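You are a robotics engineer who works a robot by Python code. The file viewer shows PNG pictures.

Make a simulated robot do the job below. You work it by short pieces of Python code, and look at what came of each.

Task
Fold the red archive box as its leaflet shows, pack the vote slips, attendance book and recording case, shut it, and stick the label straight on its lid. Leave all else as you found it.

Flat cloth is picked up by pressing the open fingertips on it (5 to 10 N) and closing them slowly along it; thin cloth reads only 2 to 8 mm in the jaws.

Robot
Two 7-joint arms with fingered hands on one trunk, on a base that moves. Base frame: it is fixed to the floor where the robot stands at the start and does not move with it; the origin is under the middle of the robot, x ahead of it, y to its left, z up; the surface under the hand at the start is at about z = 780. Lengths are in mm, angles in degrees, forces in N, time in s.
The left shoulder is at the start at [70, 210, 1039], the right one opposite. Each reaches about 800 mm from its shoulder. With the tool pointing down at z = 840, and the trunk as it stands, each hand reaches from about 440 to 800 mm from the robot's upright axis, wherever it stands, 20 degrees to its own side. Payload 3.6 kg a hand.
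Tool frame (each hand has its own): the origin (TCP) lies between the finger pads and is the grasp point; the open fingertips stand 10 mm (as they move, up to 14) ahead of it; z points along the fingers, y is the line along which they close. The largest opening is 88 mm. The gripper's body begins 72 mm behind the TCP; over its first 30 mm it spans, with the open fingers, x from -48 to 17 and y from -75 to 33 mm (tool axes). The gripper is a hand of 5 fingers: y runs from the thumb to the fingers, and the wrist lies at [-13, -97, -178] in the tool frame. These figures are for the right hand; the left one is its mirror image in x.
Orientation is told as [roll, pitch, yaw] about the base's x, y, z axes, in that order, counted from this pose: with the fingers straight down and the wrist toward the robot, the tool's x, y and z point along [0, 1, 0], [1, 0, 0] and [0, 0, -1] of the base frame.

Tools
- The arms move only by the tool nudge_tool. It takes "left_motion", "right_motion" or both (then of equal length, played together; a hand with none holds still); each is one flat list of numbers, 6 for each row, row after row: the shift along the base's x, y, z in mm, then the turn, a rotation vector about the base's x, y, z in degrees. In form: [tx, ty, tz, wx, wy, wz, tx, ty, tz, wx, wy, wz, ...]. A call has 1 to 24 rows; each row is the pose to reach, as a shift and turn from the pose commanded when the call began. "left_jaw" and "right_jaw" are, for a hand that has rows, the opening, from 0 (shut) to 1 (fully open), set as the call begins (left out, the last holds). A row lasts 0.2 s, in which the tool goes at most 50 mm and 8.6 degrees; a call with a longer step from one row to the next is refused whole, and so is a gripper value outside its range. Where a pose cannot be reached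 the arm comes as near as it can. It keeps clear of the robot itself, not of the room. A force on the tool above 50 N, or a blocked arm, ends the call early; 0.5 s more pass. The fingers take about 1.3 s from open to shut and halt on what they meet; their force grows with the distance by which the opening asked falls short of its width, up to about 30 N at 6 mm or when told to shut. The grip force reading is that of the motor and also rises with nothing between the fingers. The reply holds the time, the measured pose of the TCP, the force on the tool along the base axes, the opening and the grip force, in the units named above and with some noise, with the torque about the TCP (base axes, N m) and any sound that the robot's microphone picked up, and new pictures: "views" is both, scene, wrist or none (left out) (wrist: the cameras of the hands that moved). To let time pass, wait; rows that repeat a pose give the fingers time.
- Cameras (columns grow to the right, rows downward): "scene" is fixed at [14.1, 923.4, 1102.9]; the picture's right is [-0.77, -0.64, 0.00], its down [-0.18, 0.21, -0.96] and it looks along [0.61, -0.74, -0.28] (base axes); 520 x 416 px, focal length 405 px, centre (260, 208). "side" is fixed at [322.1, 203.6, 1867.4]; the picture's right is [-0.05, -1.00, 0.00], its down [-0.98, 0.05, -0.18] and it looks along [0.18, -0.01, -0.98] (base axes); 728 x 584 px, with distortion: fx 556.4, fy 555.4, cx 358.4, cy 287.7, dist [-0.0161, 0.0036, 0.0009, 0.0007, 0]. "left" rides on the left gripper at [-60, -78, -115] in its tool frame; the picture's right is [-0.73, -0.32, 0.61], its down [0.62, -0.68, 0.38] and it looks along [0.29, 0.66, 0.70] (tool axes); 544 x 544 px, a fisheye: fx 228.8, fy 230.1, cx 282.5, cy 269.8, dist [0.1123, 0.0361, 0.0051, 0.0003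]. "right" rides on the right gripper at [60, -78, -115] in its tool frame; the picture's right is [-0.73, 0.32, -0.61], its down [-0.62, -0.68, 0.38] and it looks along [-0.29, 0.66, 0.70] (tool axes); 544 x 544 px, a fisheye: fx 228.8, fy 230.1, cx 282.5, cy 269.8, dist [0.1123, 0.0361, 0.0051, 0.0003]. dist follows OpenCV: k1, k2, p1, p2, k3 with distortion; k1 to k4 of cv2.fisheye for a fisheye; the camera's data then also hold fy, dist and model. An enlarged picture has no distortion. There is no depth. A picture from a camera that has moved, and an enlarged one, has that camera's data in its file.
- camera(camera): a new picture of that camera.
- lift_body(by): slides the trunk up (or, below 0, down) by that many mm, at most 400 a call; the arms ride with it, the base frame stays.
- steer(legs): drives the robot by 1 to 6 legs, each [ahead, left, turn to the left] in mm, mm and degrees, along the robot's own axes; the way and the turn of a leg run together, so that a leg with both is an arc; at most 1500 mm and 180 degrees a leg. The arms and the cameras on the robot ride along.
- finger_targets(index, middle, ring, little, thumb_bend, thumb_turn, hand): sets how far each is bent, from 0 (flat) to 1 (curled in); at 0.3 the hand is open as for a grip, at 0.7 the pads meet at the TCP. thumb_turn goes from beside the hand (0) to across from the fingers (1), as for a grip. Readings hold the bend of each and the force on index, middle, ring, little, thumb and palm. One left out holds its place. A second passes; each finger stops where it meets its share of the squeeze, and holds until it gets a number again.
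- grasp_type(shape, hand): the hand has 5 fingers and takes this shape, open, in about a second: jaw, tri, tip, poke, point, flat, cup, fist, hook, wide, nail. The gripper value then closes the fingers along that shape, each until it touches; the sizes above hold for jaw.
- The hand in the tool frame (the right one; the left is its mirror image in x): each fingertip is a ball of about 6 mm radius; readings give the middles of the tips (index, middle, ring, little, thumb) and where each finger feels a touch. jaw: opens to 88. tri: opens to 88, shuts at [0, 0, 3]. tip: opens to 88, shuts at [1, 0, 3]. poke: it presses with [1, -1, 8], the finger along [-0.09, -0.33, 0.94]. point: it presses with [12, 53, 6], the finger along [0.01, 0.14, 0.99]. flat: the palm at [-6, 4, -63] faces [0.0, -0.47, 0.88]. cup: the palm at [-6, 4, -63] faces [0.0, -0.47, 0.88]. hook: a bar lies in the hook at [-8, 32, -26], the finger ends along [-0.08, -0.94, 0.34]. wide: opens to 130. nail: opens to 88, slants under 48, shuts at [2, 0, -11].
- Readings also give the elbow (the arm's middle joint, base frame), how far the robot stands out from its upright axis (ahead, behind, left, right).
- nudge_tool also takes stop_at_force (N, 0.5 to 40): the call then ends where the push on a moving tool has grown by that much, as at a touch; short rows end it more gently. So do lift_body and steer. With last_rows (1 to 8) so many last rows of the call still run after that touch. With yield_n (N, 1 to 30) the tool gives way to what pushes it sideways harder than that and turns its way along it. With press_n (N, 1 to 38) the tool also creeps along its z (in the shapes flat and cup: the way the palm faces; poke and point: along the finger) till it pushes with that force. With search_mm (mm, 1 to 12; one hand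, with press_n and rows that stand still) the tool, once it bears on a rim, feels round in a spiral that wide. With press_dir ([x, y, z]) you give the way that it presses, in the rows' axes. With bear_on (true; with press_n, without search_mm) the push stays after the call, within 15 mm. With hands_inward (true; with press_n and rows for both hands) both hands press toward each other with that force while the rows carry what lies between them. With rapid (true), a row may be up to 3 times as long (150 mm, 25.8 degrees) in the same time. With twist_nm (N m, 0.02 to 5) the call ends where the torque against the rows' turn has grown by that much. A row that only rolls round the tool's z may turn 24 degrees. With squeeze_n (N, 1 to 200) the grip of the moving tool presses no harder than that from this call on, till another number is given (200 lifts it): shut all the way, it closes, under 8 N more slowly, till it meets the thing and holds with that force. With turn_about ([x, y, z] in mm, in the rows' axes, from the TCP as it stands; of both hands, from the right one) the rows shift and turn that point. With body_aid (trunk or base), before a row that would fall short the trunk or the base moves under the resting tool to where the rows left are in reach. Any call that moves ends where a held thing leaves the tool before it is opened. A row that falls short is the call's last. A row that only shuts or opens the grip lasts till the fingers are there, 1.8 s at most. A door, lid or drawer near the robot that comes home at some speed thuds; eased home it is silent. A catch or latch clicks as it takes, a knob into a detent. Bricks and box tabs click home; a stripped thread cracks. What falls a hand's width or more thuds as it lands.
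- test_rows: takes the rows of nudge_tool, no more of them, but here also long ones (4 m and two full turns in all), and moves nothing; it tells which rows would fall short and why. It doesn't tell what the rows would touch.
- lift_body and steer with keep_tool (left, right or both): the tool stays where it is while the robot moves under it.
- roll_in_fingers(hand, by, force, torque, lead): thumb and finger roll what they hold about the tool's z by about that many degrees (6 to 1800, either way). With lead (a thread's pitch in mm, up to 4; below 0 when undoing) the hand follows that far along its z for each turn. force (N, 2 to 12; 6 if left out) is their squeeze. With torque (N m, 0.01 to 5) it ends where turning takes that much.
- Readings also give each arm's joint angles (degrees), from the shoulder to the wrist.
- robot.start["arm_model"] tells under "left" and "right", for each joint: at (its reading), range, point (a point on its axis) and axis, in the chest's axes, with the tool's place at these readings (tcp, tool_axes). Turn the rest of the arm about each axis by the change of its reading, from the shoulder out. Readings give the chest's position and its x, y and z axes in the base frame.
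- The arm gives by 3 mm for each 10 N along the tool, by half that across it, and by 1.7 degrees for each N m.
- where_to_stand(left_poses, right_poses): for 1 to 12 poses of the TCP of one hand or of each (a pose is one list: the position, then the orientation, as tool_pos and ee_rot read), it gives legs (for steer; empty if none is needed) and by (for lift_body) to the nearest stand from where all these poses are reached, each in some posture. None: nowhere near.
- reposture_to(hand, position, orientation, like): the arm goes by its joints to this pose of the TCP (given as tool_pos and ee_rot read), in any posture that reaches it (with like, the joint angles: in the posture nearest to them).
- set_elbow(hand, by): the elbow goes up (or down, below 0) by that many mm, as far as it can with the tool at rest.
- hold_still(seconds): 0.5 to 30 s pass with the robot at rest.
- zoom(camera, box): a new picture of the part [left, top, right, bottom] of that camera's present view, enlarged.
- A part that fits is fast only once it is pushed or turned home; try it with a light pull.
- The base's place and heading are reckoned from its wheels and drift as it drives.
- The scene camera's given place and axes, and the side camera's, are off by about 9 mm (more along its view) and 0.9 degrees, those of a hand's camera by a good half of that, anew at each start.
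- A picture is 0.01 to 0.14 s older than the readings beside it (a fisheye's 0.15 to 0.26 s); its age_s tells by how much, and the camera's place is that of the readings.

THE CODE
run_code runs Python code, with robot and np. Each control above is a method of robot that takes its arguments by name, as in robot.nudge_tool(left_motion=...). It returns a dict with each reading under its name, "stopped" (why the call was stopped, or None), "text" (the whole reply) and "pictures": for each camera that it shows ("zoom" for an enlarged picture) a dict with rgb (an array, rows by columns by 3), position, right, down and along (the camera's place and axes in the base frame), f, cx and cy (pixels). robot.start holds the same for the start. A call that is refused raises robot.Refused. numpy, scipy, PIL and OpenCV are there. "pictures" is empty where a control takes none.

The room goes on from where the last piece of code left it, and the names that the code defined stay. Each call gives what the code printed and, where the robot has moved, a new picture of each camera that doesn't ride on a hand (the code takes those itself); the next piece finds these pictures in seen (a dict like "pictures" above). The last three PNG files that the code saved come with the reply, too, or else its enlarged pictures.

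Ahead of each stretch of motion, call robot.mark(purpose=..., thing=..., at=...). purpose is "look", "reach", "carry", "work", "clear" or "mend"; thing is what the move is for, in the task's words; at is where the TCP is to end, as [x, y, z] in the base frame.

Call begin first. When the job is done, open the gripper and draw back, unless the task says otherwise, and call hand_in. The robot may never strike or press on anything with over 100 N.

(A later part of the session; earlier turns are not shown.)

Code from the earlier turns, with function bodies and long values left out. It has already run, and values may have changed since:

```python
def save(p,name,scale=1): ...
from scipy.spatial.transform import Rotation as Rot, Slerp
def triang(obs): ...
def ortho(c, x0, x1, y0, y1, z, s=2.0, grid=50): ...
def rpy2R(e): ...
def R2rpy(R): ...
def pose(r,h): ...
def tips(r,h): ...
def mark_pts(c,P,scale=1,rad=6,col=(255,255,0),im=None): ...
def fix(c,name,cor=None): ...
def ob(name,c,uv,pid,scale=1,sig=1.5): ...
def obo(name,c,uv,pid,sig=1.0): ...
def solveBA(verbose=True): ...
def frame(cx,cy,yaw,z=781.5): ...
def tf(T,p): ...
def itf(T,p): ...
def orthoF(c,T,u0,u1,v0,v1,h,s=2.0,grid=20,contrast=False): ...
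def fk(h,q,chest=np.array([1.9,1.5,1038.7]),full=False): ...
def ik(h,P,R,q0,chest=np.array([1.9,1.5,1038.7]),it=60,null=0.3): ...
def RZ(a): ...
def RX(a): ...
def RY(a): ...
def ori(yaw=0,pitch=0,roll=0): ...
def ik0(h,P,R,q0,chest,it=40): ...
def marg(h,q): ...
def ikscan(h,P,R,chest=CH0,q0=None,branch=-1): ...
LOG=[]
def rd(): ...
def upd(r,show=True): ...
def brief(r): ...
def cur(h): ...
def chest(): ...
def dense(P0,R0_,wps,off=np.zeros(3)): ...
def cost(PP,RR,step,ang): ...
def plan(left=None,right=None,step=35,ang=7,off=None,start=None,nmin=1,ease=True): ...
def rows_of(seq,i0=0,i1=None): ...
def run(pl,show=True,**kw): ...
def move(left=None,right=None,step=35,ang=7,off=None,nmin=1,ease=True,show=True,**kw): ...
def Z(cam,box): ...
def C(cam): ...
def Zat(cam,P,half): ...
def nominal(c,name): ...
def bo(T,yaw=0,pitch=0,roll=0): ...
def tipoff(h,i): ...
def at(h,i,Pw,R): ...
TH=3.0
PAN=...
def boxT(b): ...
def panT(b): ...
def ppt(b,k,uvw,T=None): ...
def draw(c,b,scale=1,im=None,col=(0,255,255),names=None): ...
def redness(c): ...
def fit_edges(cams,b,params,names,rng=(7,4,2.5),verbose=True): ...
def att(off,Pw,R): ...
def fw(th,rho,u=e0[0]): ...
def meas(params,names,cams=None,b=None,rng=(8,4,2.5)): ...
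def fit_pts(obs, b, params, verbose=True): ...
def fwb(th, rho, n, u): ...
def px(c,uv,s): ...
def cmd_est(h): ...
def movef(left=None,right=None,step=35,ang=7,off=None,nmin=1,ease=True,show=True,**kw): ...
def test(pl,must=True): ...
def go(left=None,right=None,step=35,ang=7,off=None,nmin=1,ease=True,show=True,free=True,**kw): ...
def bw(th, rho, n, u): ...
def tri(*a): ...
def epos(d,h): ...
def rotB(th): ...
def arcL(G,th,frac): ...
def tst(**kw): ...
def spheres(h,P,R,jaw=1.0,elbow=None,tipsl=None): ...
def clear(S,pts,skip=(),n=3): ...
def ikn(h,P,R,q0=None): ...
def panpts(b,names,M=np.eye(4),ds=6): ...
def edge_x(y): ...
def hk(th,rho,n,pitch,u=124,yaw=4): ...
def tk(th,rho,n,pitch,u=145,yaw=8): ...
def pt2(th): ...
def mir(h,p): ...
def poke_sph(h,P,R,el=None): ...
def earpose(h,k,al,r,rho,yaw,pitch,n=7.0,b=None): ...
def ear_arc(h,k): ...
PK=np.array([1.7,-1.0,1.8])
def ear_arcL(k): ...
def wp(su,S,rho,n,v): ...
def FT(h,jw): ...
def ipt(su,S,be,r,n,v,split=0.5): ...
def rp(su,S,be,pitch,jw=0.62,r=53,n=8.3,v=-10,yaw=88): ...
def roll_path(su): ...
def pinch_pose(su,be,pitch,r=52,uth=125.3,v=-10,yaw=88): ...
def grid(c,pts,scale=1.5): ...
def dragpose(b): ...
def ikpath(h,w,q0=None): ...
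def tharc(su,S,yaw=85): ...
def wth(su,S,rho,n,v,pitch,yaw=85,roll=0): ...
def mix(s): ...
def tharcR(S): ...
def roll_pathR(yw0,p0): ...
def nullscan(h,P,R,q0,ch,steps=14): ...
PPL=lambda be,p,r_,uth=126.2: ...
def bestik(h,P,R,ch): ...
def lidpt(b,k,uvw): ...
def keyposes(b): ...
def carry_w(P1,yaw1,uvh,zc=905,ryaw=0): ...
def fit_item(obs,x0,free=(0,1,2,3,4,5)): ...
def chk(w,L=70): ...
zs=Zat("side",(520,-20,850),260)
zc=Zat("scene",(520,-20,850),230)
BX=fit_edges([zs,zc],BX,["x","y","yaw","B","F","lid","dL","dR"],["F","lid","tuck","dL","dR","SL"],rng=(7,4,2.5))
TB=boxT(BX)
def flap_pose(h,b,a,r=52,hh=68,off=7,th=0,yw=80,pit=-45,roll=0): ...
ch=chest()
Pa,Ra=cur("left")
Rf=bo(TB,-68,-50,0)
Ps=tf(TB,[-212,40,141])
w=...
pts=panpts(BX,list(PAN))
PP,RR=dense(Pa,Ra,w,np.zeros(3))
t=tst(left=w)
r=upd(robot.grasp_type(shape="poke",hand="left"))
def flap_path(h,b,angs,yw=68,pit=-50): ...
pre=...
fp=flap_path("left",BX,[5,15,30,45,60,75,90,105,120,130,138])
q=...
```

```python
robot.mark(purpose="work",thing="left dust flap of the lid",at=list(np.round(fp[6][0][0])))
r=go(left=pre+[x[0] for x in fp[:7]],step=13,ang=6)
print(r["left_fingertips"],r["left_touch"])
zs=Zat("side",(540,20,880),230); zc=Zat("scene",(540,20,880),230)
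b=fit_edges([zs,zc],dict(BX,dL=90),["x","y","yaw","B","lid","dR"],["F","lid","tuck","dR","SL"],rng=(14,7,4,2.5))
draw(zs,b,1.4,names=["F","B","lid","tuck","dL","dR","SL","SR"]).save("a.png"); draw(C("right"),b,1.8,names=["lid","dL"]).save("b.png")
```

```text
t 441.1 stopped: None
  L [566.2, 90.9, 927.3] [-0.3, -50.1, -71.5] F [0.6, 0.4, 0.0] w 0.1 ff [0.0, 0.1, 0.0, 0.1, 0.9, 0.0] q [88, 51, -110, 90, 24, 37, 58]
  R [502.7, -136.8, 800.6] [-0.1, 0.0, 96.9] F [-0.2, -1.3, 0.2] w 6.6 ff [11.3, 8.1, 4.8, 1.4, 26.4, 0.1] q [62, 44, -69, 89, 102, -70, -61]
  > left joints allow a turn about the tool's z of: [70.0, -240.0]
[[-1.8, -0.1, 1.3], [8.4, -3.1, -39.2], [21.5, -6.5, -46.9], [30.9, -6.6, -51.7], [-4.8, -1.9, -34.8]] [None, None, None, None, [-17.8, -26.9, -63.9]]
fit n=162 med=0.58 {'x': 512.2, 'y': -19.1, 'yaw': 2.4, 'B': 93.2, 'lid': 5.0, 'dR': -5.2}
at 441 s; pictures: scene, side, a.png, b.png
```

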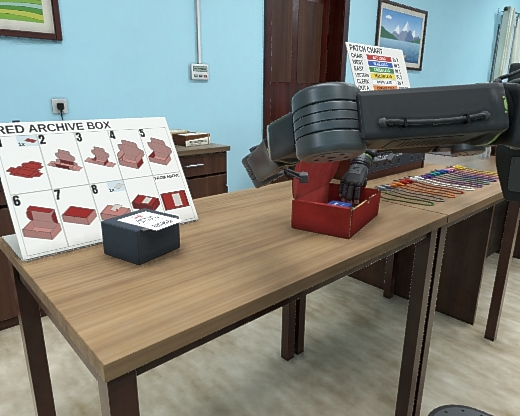

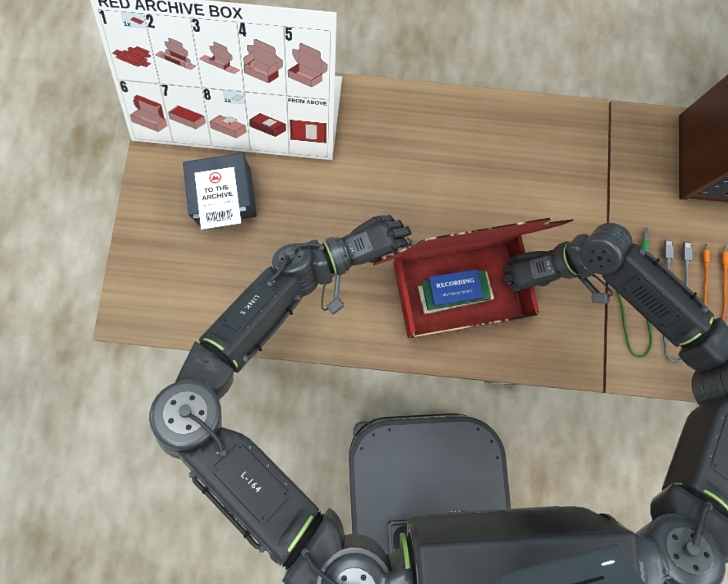

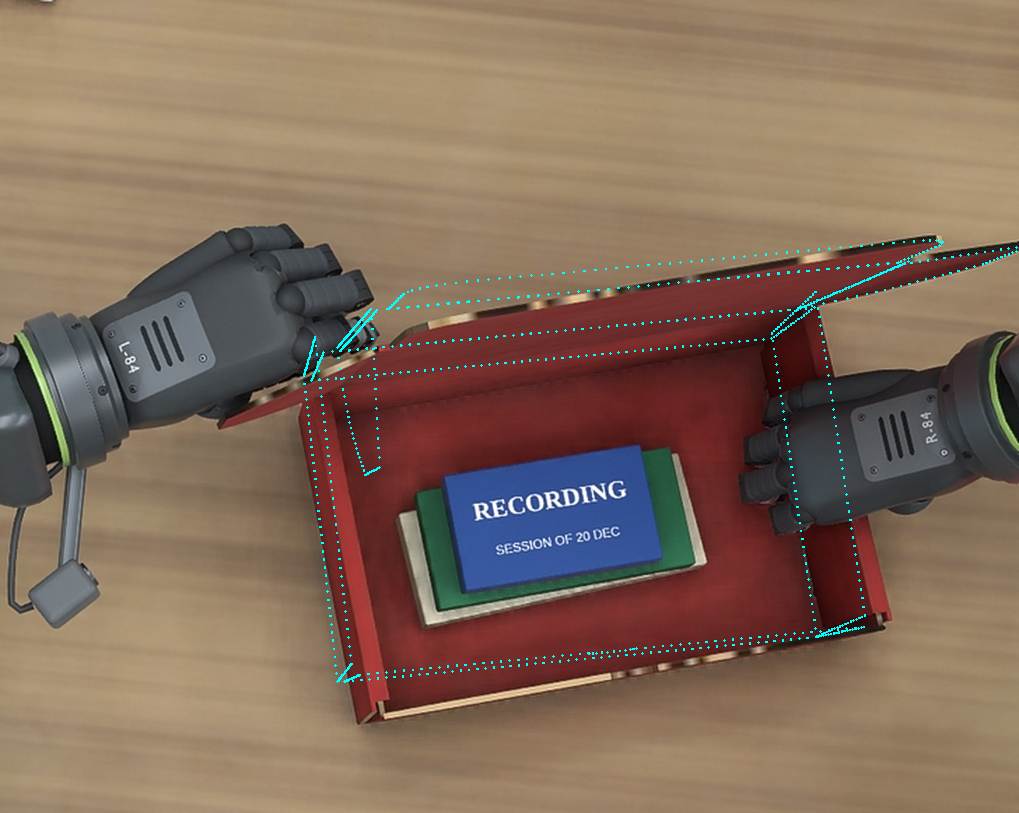

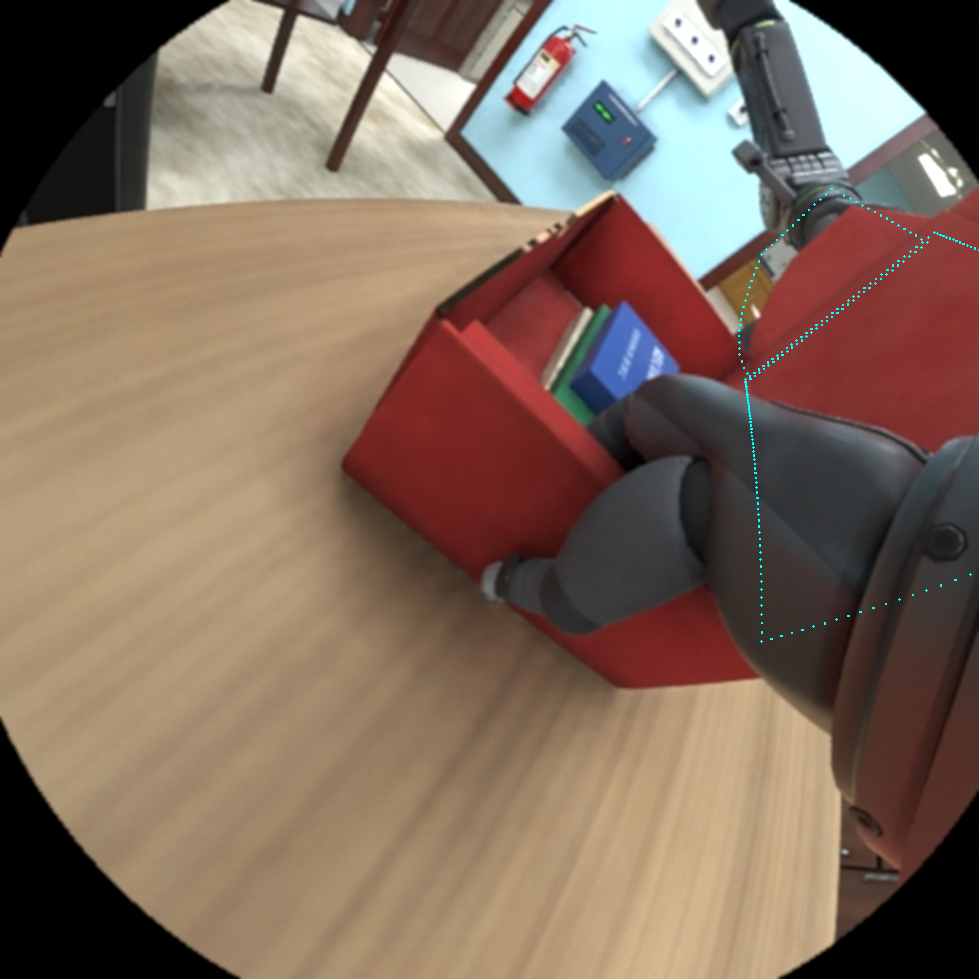

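```python
b0=dict(BX,x=500,y=-20,yaw=7.5,B=90,lid=8,dL=15)
obs=[(zs,1.4,"dL",(-170.7,265,0),(219,425)),(zs,1.4,"lid",(-107.7,293.5,0),(378,349)),(zs,1.4,"F",(-115.5,-148,0),(383,717)),(zs,1.4,"F",(115.5,-148,0),(882,627)),(zs,1.4,"base",(-117.5,75.3,0),(300,417))]
b=fit_pts(obs,b0,["x","y","yaw","lid","dL"])
b=fit_edges([zs,zc],b,["x","y","yaw","B","lid","dL","dR","tuck"],["F","lid","tuck","dR","dL","SL"],rng=(7,4,2.5))
draw(zs,b,1.4,names=["F","B","lid","tuck","dL","dR","SL","SR"]).save("a.png"); draw(C("left"),b,1.8,names=["B","lid","dL","tuck","SL"]).save("b.png"); draw(zc,b,1.8,names=["F","B","lid","dL","tuck","SL"]).save("c.png")
```

```text
{'x': 502.1, 'y': -20.3, 'yaw': 7.2, 'lid': 9.8, 'dL': 15.1} res [ 2.6 -1.2 -1.7  0.9 -0.3 -0.4 -1.1 -0.5  0.5  1.3]
fit n=427 med=0.40 {'x': 501.3, 'y': -20.3, 'yaw': 7.3, 'B': 91.4, 'lid': 6.7, 'dL': 11.9, 'dR': 1.0, 'tuck': -0.1}
at 441 s; pictures: a.png, b.png, c.png
```

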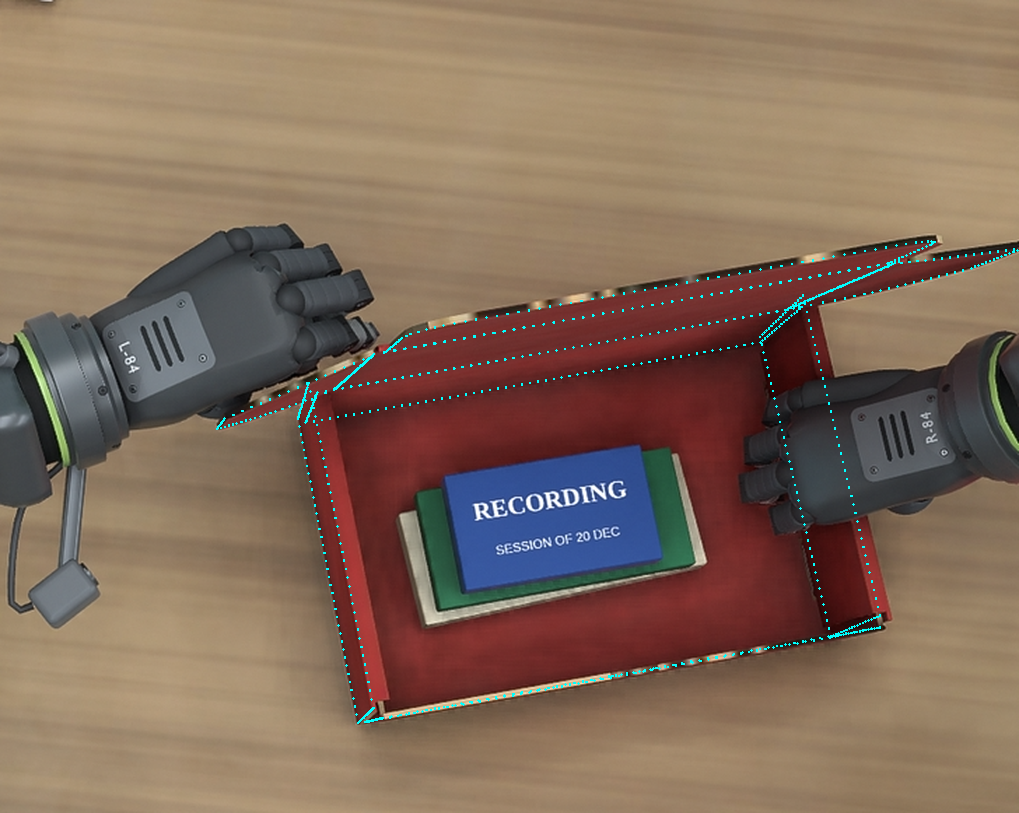

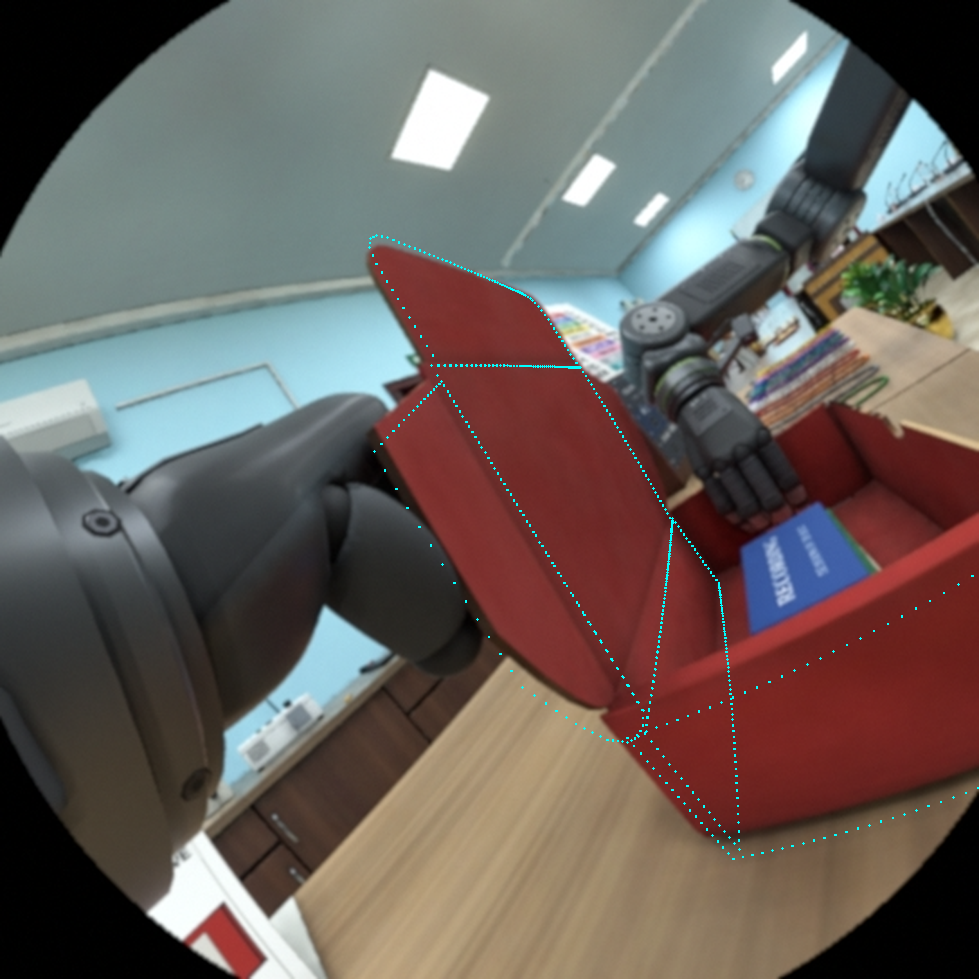

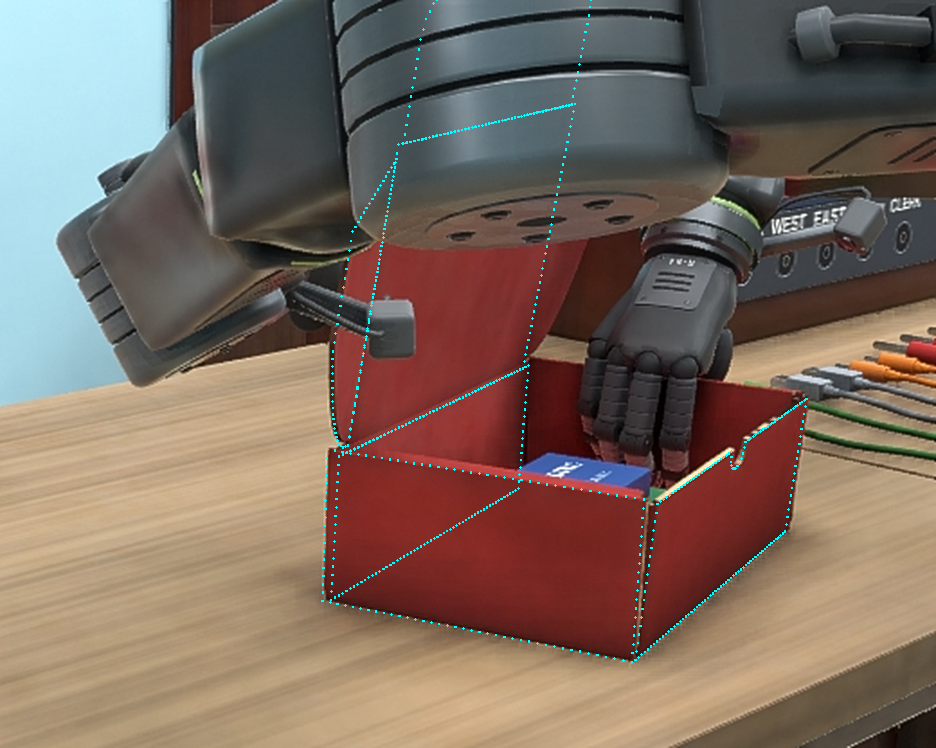

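```python
BX=b; TB=boxT(BX)
def poke_caps(h,P,R,kx=15):
    chains=[[((1.7,-1,1.8),5.5),((3,10,-15),6.5),((5,14,-35),7.5),((7,8,-60),9)],
            [((5,-2,-34),6),((kx,-15,-25),7.5),((min(kx,12),-28,-45),9.5),((6,-34,-68),13)],
            [((-8,-3,-39),6),((-8,10,-27),7),((-8,25,-38),8),((-7,13,-62),10)],
            [((-21,-6,-46),6),((-22,6,-31),7),((-22,22,-40),8),((-22,11,-62),10)],
            [((-31,-7,-52),6),((-34,4,-38),7),((-36,16,-46),8),((-37,6,-66),10)]]
    Cc=[];Rr_=[]
    for chn in chains:
        for (p,r1),(q_,r2) in zip(chn[:-1],chn[1:]):
            for s in np.linspace(0,1,6): Cc.append(P+R@mir(h,np.array(p)*(1-s)+np.array(q_)*s)); Rr_.append(r1*(1-s)+r2*s)
    return np.array(Cc),np.array(Rr_)
def pan_dist(b,k,Cc):
    T=panT(b)[k]; L=(Cc-T[:3,3])@T[:3,:3]; poly=np.array(PAN[k][3],float)
    A=poly; Bq=np.roll(poly,-1,0); d=Bq-A
    t=np.clip(((L[:,None,:2]-A)*d).sum(-1)/(d*d).sum(-1),0,1); e=np.linalg.norm(L[:,None,:2]-A-t[...,None]*d,axis=-1).min(1)
    from matplotlib.path import Path
    return L,e,poly
def inpoly(poly,xy):
    x,y=xy[:,0],xy[:,1]; ins=np.zeros(len(xy),bool)
    for (x1,y1),(x2,y2) in zip(poly,np.roll(poly,-1,0)):
        ins^=((y1>y)!=(y2>y))&(x<(x2-x1)*(y-y1)/(y2-y1+1e-12)+x1)
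    return ins
def gap(b,k,Cc,Rr_,T=None):
    T=(T or panT(b))[k]; L=(Cc-T[:3,3])@T[:3,:3]; poly=np.array(PAN[k][3],float); d=np.roll(poly,-1,0)-poly
    t=np.clip(((L[:,None,:2]-poly)*d).sum(-1)/(d*d).sum(-1),0,1); e=np.linalg.norm(L[:,None,:2]-poly-t[...,None]*d,axis=-1).min(1)
    e[inpoly(poly,L[:,:2])]=0; w_=np.maximum(np.abs(L[:,2]-1.4)-1.4,0)
    g=np.hypot(e,w_)-Rr_; i=g.argmin(); return g[i],i,L[i]
def side_path(h,b,angs,yw=35,pit=-55,ext=18,hh=58,th=8,rt=47):
    # the side of the finger rides on the flap's outer edge until the flap is parallel to it, then the tip takes over
    su=-1 if h=="left" else 1; k="dL" if h=="left" else "dR"; T=boxT(b); R=bo(T,su*yw,pit,0); out=[]
    d=np.array([-su*np.sin(np.radians(yw)),np.cos(np.radians(yw)),0]); n=np.array([su*np.cos(np.radians(yw)),np.sin(np.radians(yw)),0])
    for a in angs:
        t_=np.interp(a,[0,25,45,80,110],[0,th*0.7,th,th*0.3,0]); bb=dict(b,lid=t_,B=np.interp(a,[0,25,80,110],[b["B"],91,90,87])); bb[k]=max(a,0)
        Pe=ppt(bb,k,(su*170.7,146.5+hh,1.4))+T[:3,:3]@(d*ext+n*(8+max(0,-a)))
        Pt=ppt(bb,k,(su*(107.7+rt),146.5+hh,-6))
        s=np.clip((a-(90-yw-15))/25,0,1)
        out.append((att(mir(h,PK),Pe*(1-s)+Pt*s,R),bb))
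    return out
def simflap(h,b,poses,kx):
    k="dL" if h=="left" else "dR"; a=2.; res=[]
    for P,R in poses:
        Cc,Rr_=poke_caps(h,P,R,kx); best=None; a0=max(0,a-12)
        for D in np.arange(-14,42,2.):     # D: total lean forward; the back wall takes the first 5 degrees
            B_=86+np.clip(D-4,0,5.4); l_=D-(B_-86); bb=dict(b,B=B_,lid=l_); aa=a0
            bb[k]=aa
            if gap(bb,k,Cc,Rr_)[0]>0 and gap(bb,k,Cc,Rr_)[2][2]>1.4 and a>10: continue
            while aa<170:
                bb[k]=aa; g=gap(bb,k,Cc,Rr_)
                if g[0]>=0: break
                aa+=max(0.5,-g[0]*0.7)
            E=(117/42*aa**2/2 if aa<42 else 117*(aa-21))+183/42*l_**2/2+(B_-86)*36
            if best is None or E<best[0]: best=(E,aa,B_,l_,g)
        a=best[1]; res.append("%d(l%d r%d #%d)"%(a,best[3]+best[2]-86,abs(best[4][2][0])-107.7,best[4][1]))
    return " ".join(res)
angs=[-8,0,10,20,30,40,50,60,75,90,105,120,135]
b_=dict(BX,B=87,lid=0,dL=0)
for yw,pit,ext in ((35,-55,18),(25,-55,18),(35,-45,16),(25,-62,20)):
    sp=side_path("left",b_,angs,yw,pit,ext); ps=[x[0] for x in sp]
    print(yw,pit,ext)
    for kx in (15,8): print("  ",simflap("left",b_,ps,kx))
    ip=ikpath("left",[(cur("left")[0]*(1-s)+ps[0][0]*s,Slerp([0,1],Rot.from_matrix([cur("left")[1],ps[0][1]]))(s).as_matrix()) for s in (0.25,0.5,0.75)]+ps); print("  ",ip[3],ip[8],ip[-1])
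```

```text
35 -55 18
   0(l0 r72 #9) 6(l10 r68 #25) 0(l-8 r58 #0) 0(l0 r55 #0) 0(l0 r50 #0) 0(l0 r44 #0) 0(l0 r36 #0) 0(l0 r29 #0) 0(l0 r19 #0) 0(l0 r7 #0) 0(l0 r-4 #0) 0(l0 r30 #83) 0(l0 r19 #83)
   0(l0 r72 #9) 4(l4 r68 #11) 0(l-8 r58 #0) 0(l0 r55 #0) 0(l0 r50 #0) 0(l0 r44 #0) 0(l0 r36 #0) 0(l0 r29 #0) 0(l0 r19 #0) 0(l0 r7 #0) 0(l0 r-4 #0) 0(l0 r30 #83) 0(l0 r19 #83)
   [14, 38, -18, 113, 38, -18, 5, np.float64(0.0)] [2, 32, -13, 125, 29, -23, 6, np.float64(0.0)] [7, 17, -19, 124, 18, -32, 4, np.float64(0.0)]
25 -55 18
   0(l0 r74 #9) 11(l10 r68 #26) 17(l4 r69 #11) 24(l8 r68 #11) 32(l12 r68 #13) 42(l12 r68 #13) 51(l12 r67 #13) 62(l12 r64 #13) 73(l12 r58 #11) 61(l0 r77 #65) 106(l6 r42 #0) 94(l-8 r70 #41) 94(l-10 r67 #62)
   0(l0 r74 #9) 6(l4 r70 #13) 0(l-8 r61 #0) 0(l0 r58 #0) 0(l0 r54 #0) 0(l0 r47 #0) 0(l0 r40 #0) 0(l0 r30 #0) 0(l0 r19 #0) 0(l0 r7 #0) 0(l0 r-4 #0) 0(l0 r-17 #0) 0(l0 r-27 #0)
   [9, 25, -11, 117, 18, -27, 11, np.float64(0.0)] [-1, 20, -10, 128, 11, -30, 11, np.float64(0.0)] [3, 6, -18, 126, -1, -35, 8, np.float64(0.0)]
35 -45 16
   0(l0 r72 #10) 7(l10 r68 #25) 0(l-6 r59 #0) 0(l0 r56 #0) 0(l0 r51 #0) 0(l0 r72 #65) 0(l0 r64 #65) 0(l0 r73 #83) 0(l0 r62 #83) 0(l0 r50 #83) 0(l0 r38 #83) 0(l0 r26 #83) 0(l0 r15 #83)
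   0(l0 r72 #10) 4(l4 r68 #13) 0(l-6 r59 #0) 0(l0 r56 #0) 0(l0 r51 #0) 0(l0 r72 #65) 0(l0 r64 #65) 0(l0 r73 #83) 0(l0 r62 #83) 0(l0 r50 #83) 0(l0 r38 #83) 0(l0 r26 #83) 0(l0 r15 #83)
   [27, 52, -35, 115, 24, -25, 34, np.float64(0.0)] [16, 50, -28, 128, 14, -32, 39, np.float64(0.0)] [23, 35, -36, 126, 7, -43, 36, np.float64(0.0)]
25 -62 20
   0(l0 r73 #8) 9(l10 r67 #26) 0(l-10 r60 #0) 0(l0 r58 #0) 0(l0 r53 #0) 0(l0 r47 #0) 0(l0 r39 #0) 0(l0 r30 #0) 0(l0 r19 #0) 0(l0 r7 #0) 0(l0 r-4 #0) 0(l0 r-17 #0) 0(l0 r-27 #0)
   0(l0 r73 #8) 5(l4 r69 #11) 0(l-10 r60 #0) 0(l0 r58 #0) 0(l0 r53 #0) 0(l0 r47 #0) 0(l0 r39 #0) 0(l0 r30 #0) 0(l0 r19 #0) 0(l0 r7 #0) 0(l0 r-4 #0) 0(l0 r-17 #0) 0(l0 r-27 #0)
   [6, 18, -6, 115, 32, -19, -10, np.float64(0.0)] [-5, 12, -6, 125, 26, -21, -12, np.float64(0.0)] [-2, -3, -12, 124, 14, -24, -16, np.float64(0.0)]
at 441 s; pictures: none, as the robot has not moved
```

```python
def flapT(b,k,B_,l_,a):
    T=boxT(b)
    for kk,ang in (("B",B_),("lid",l_),(k,a)):
        par,hp,d,poly=PAN[kk]; ax=np.cross([d[0],d[1],0],[0,0,1]); K=np.array([[0,-ax[2],ax[1]],[ax[2],0,-ax[0]],[-ax[1],ax[0],0]],float); t=np.radians(ang)
        R=np.eye(3)+np.sin(t)*K+(1-np.cos(t))*K@K; hh=np.array([hp[0],hp[1],TH/2]); M=np.eye(4); M[:3,:3]=R; M[:3,3]=hh-R@hh; T=T@M
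    return {k:T}
def simflap(h,b,poses,kx,a=1.,D=0.,sub=5):
    k="dL" if h=="left" else "dR"; res=[]
    def dec(D): B_=86+np.clip(D-4,0,5.4); return B_,D-(B_-86)
    prev=poses[0]
    for P1,R1 in poses:
        for s in np.linspace(0,1,sub+1)[1:]:
            Cc,Rr_=poke_caps(h,prev[0]*(1-s)+P1*s,R1,kx)
            for it in range(6):
                best=None
                for D_ in (D,D-1,D+1):
                    B_,l_=dec(D_); aa=max(0,a-3)
                    for j in range(40):
                        g=gap(b,k,Cc,Rr_,flapT(b,k,B_,l_,aa))
                        if g[0]>=-0.02: break
                        aa+=max(0.05,-g[0]*0.8)
                    E=(117/42*aa**2/2 if aa<42 else 117*(aa-21))+183/42*l_**2/2+(B_-86)*36
                    if best is None or E<best[0]-1e-6: best=(E,aa,D_,g)
                moved=best[2]!=D or best[1]<a-2.5; a,D=best[1],best[2]
                if not moved: break
        prev=(P1,R1); res.append("%d(D%d r%d h%d #%d)"%(a,D,abs(best[3][2][0])-107.7,best[3][2][1]-146.5,best[3][1]))
    return " ".join(res)
for yw,pit,ext in ((35,-55,18),(25,-55,18),(35,-45,16),(20,-50,18)):
    sp=side_path("left",b_,angs,yw,pit,ext); ps=[x[0] for x in sp]
    print(yw,pit,ext)
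    for kx in (15,8): print("  ",simflap("left",b_,ps,kx))
    print("  ",[round(bestik("left",*ps[i],chest())[br][0]) for i in (0,6,12) for br in (-1,1)],tst(left=ps))
```

```text
35 -55 18
   0(D0 r72 h86 #9) 7(D9 r68 h62 #25) 17(D13 r69 h64 #25) 25(D20 r64 h67 #23) 34(D24 r62 h71 #23) 43(D25 r61 h73 #23) 49(D31 r54 h80 #23) 57(D14 r63 h98 #13) 70(D14 r39 h62 #0) 89(D0 r55 h53 #0) 75(D-5 r69 h75 #41) 0(D0 r30 h98 #83) 0(D0 r19 h98 #83)
   0(D0 r72 h86 #9) 4(D4 r68 h91 #11) 7(D9 r70 h93 #13) 14(D16 r67 h95 #13) 26(D17 r65 h96 #13) 36(D17 r67 h99 #14) 48(D16 r62 h97 #13) 56(D15 r61 h99 #13) 69(D17 r36 h64 #0) 62(D43 r24 h93 #23) 30(D58 r17 h109 #29) 21(D61 r19 h124 #35) 16(D62 r8 h118 #35)
   [31, 31, 17, 17, 20, 20] every row is in reach
25 -55 18
   0(D0 r74 h85 #9) 17(D5 r66 h62 #25) 21(D13 r69 h65 #26) 29(D18 r66 h68 #25) 39(D20 r67 h70 #25) 47(D22 r62 h71 #23) 56(D23 r60 h73 #23) 61(D12 r64 h96 #13) 73(D12 r58 h97 #11) 89(D0 r55 h53 #0) 75(D-4 r70 h76 #41) 0(D0 r-17 h57 #0) 0(D0 r-27 h57 #0)
   0(D0 r74 h85 #9) 6(D4 r70 h93 #13) 11(D8 r69 h93 #13) 20(D12 r68 h94 #13) 29(D15 r66 h95 #13) 39(D16 r68 h98 #14) 50(D15 r67 h98 #14) 60(D14 r69 h67 #23) 72(D13 r56 h98 #11) 89(D0 r55 h53 #0) 75(D-4 r70 h76 #41) 0(D0 r-17 h57 #0) 0(D0 r-27 h57 #0)
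   [27, 26, 14, 14, 18, 18] every row is in reach
35 -45 16
   0(D0 r72 h91 #10) 8(D9 r68 h68 #25) 16(D14 r65 h69 #23) 24(D20 r64 h73 #23) 33(D24 r62 h76 #23) 41(D26 r65 h81 #25) 41(D36 r60 h96 #27) 39(D43 r57 h109 #29) 30(D52 r40 h116 #29) 20(D57 r26 h117 #29) 21(D57 r13 h115 #29) 11(D58 r2 h111 #29) 10(D57 r-1 h114 #32)
   0(D0 r72 h91 #10) 4(D4 r68 h97 #13) 5(D11 r69 h100 #14) 14(D16 r69 h105 #15) 26(D17 r68 h106 #15) 37(D16 r67 h105 #15) 49(D15 r65 h106 #15) 57(D14 r64 h108 #15) 69(D17 r63 h79 #23) 50(D46 r18 h97 #23) 19(D56 r17 h113 #29) 13(D57 r18 h130 #35) 7(D57 r8 h125 #35)
   [29, 21, 15, 15, 18, 9] every row is in reach
20 -50 18
   0(D0 r74 h90 #10) 13(D12 r71 h68 #28) 22(D14 r67 h69 #26) 31(D17 r69 h72 #26) 39(D21 r64 h74 #25) 48(D23 r63 h76 #25) 59(D20 r62 h73 #23) 63(D11 r66 h99 #14) 76(D10 r61 h99 #13) 89(D-1 r63 h71 #5) 75(D-5 r70 h76 #41) 0(D0 r-17 h57 #0) 0(D0 r0 h101 #65)
   0(D0 r74 h90 #10) 10(D5 r68 h64 #23) 14(D11 r68 h66 #23) 24(D9 r70 h98 #14) 31(D14 r70 h67 #23) 42(D14 r66 h99 #14) 51(D14 r65 h100 #14) 62(D13 r69 h69 #23) 75(D12 r62 h104 #14) 89(D0 r62 h72 #5) 75(D-5 r70 h76 #41) 0(D0 r-17 h57 #0) 0(D0 r0 h101 #65)
   [24, 13, 12, 12, 16, 9] every row is in reach
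at 441 s; pictures: scene, side
```

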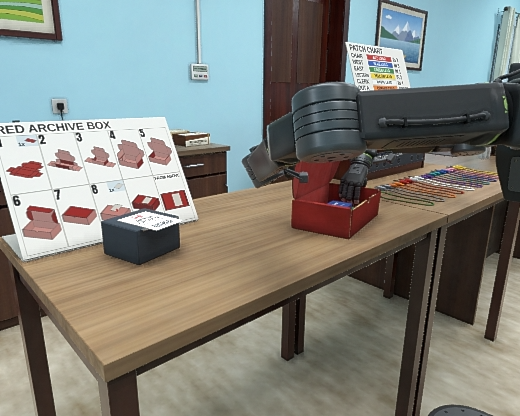

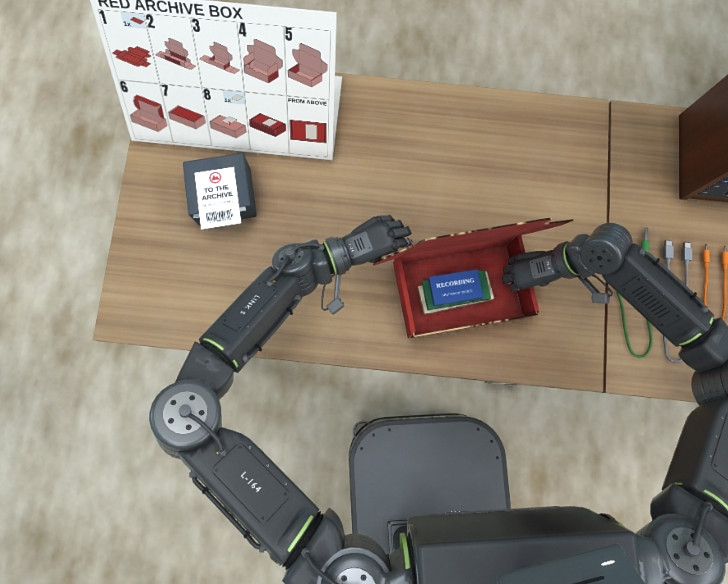

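```python
robot.mark(purpose="mend",thing="box (hold it down by its right wall)",at=list(np.round(cur("right")[0]-[0,0,4])))
r=upd(robot.nudge_tool(right_motion=[0]*6*6,press_n=20,bear_on=True))
print(r["right_touch"],r["right_mean force"],r["right_torque"])
zs=Zat("side",(530,0,880),230); zc=Zat("scene",(530,0,880),230)
b=fit_edges([zs,zc],BX,["x","y","yaw","B","lid","dL","dR"],["F","lid","tuck","dR","dL","SL"],rng=(7,4,2.5))
draw(zs,b,1.4,names=["F","B","lid","tuck","dL","dR","SL","SR"]).save("a.png")
```

```text
t 442.6 stopped: None
  L [565.8, 90.9, 928.5] [-0.2, -50.1, -71.6] F [1.2, 0.2, -0.9] w 0.1 ff [0.0, 0.0, 0.1, 0.0, 1.2, 0.0] q [88, 51, -110, 89, 24, 37, 58]
  R [504.1, -136.9, 797.3] [-0.6, -0.1, 96.9] F [0.2, -4.8, 19.7] w 7.6 ff [14.4, 6.8, 3.7, 2.2, 32.4, 0.1] q [62, 44, -69, 89, 102, -70, -62]
  > right joints allow a turn about the tool's z of: [100.0, -60.0]
[[7.5, 2.9, 1.9], [-8.0, 2.9, 0.4], [-23.3, 3.1, -0.5], [-36.4, 3.3, -10.9], [0.4, -5.6, 0.5]] [-0.26, -3.51, 15.43] [-0.06, -0.09, 0.14]
fit n=430 med=0.42 {'x': 501.2, 'y': -20.3, 'yaw': 7.4, 'B': 91.6, 'lid': 6.5, 'dL': 12.1, 'dR': 0.7}
at 443 s; pictures: scene, side, a.png
```

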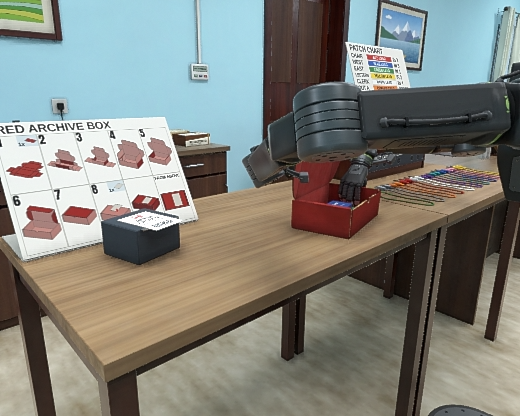

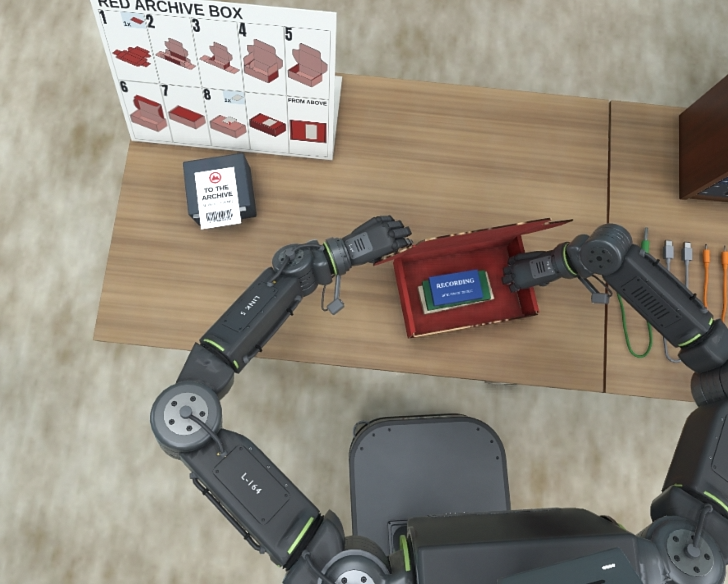

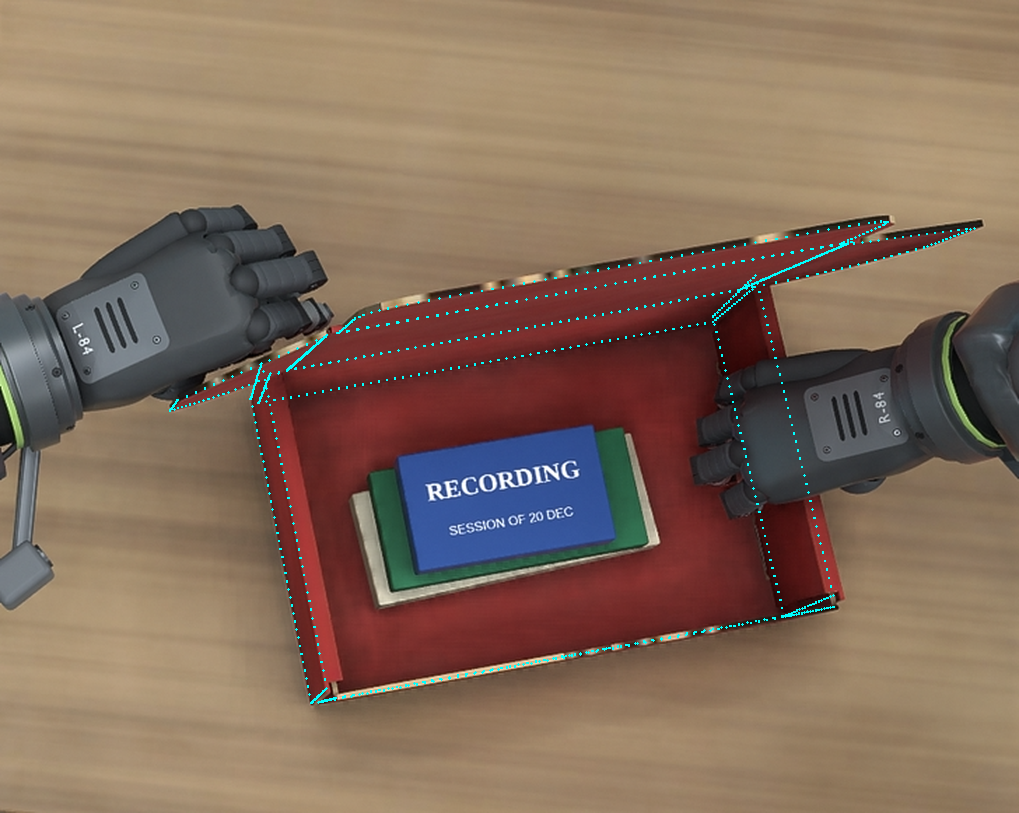

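```python
BX=b; TB=boxT(BX)
b_=dict(BX,B=88,lid=0,dL=0)
angs=[14,22,30,40,50,60,70,80,92]
sp=side_path("left",b_,angs,22,-55,20,hh=62,th=8,rt=44); ps=[x[0] for x in sp]
Pa,Ra=cur("left")
E=ppt(BX,"dL",(-170.7,146.5+66,0)); e0=Ra.T@(E-Pa); e1=ps[0][1].T@(E-ps[0][0]); print(np.round(e0),np.round(e1))
sl=Slerp([0,1],Rot.from_matrix([Ra,ps[0][1]]))
turn=[]
for s in np.linspace(0,1,9)[1:-1]:
    R=sl(s).as_matrix(); e=e0*(1-s)+e1*s+np.array([-7,0,0])*np.sin(np.pi*s); turn.append((E-R@e,R))
for kx in (15,8): print(simflap("left",b_,[(Pa,Ra)]+turn+ps,kx,a=12,D=12,sub=4))
print(tst(left=turn+ps))
for P,R in turn+ps: print(np.round(itf(TB,P)),end=" ")
```

```text
[-13. -55. -47.] [-11. -13. -20.]
5(D20 r42 h84 #29) 9(D16 r49 h82 #29) 10(D14 r61 h82 #31) 11(D14 r63 h79 #29) 11(D14 r65 h77 #28) 12(D15 r66 h75 #27) 16(D14 r65 h72 #26) 19(D16 r67 h72 #26) 24(D17 r67 h71 #26) 32(D18 r69 h73 #26) 39(D21 r64 h74 #25) 47(D23 r63 h77 #25) 57(D23 r62 h78 #25) 70(D12 r68 h69 #23) 72(D9 r64 h99 #13) 79(D9 r58 h98 #11) 91(D0 r52 h58 #0)
8(D16 r60 h92 #34) 9(D14 r63 h88 #33) 9(D13 r66 h84 #32) 8(D13 r66 h78 #29) 9(D12 r68 h76 #28) 9(D12 r70 h74 #27) 11(D12 r67 h71 #25) 15(D10 r70 h69 #25) 18(D13 r67 h68 #23) 26(D16 r67 h69 #23) 32(D12 r67 h97 #13) 41(D13 r65 h98 #13) 51(D13 r63 h98 #13) 62(D11 r63 h99 #13) 71(D10 r62 h100 #13) 78(D10 r56 h99 #11) 91(D0 r52 h58 #0)
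every row is in reach
[-112.   87.  147.] [-123.   93.  146.] [-134.   96.  145.] [-145.   97.  143.] [-154.   95.  142.] [-162.   91.  140.] [-167.   85.  138.] [-171.   79.  136.] [-168.   66.  134.] [-164.   57.  132.] [-158.   47.  130.] [-150.   40.  129.] [-140.   35.  131.] [-132.   32.  133.] [-125.   31.  135.] [-116.   32.  136.]
at 443 s; pictures: scene, side
```

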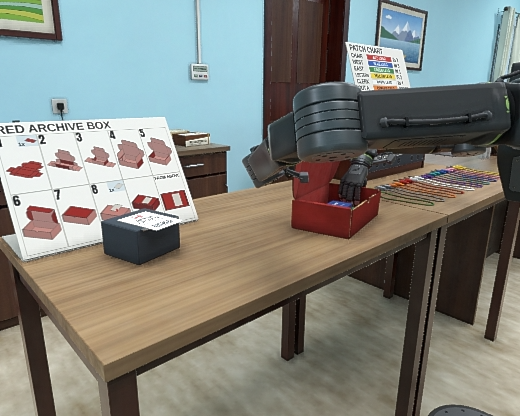

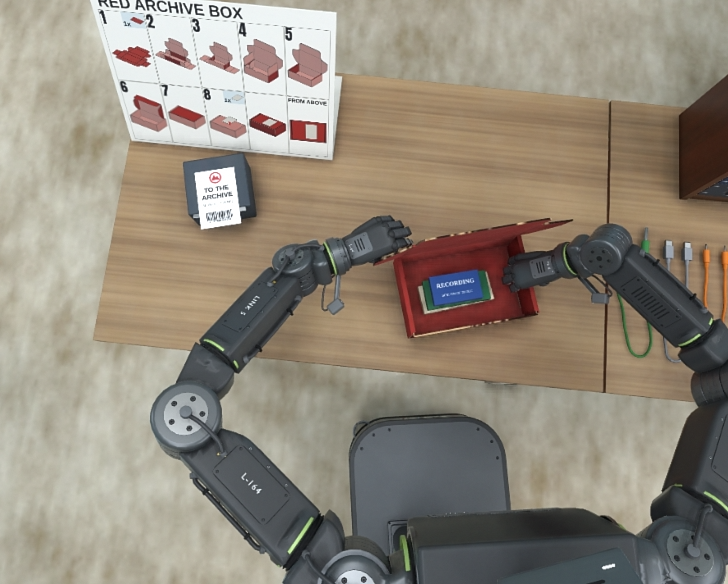

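```python
robot.mark(purpose="work",thing="left dust flap of the lid",at=list(np.round(ps[3][0])))
r=go(left=turn+ps[:4],step=14,ang=6)
print(r["left_fingertips"][0],r["left_touch"])
def look_flap(bb,k,P=(530,0,880),hand="left",extra=()):
    global zs,zc
    zs=Zat("side",P,230); zc=Zat("scene",P,230)
    o="dR" if k=="dL" else "dL"
    b=fit_edges([zs,zc],bb,["x","y","yaw","B","lid"],["F","lid","tuck","SL"]+([o] if abs(bb[o])<20 else []),rng=(12,7,4,2.5))
    draw(zs,b,1.4,names=["F","B","lid","tuck","dL","dR","SL","SR"]).save("a.png"); draw(C(hand),b,1.8,names=["B","lid",k,"tuck"]).save("b.png")
    return b
b=look_flap(dict(BX,dL=38,lid=8),"dL")
```

```text
t 445.9 stopped: None
  L [525.7, 142.4, 910.5] [-0.2, -55.1, -14.3] F [-0.2, 2.0, 0.7] w 0.1 ff [2.3, 0.0, 0.0, 0.1, 0.1, 0.0] q [-1, 18, -11, 130, 4, -32, 14]
  R [504.0, -136.8, 797.0] [-0.6, -0.1, 96.9] F [1.5, -4.7, 21.1] w 7.6 ff [14.6, 6.6, 4.0, 2.3, 32.3, 0.0] q [62, 44, -69, 88, 102, -70, -62]
  > left joints allow a turn about the tool's z of: [60.0, -20.0]
[-2.2, 0.2, 2.0] [[-12.0, 16.7, -44.5], None, None, None, None]
fit n=352 med=0.62 {'x': 502.3, 'y': -20.2, 'yaw': 7.4, 'B': 92.4, 'lid': 7.6}
at 446 s; pictures: scene, side, a.png, b.png
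```

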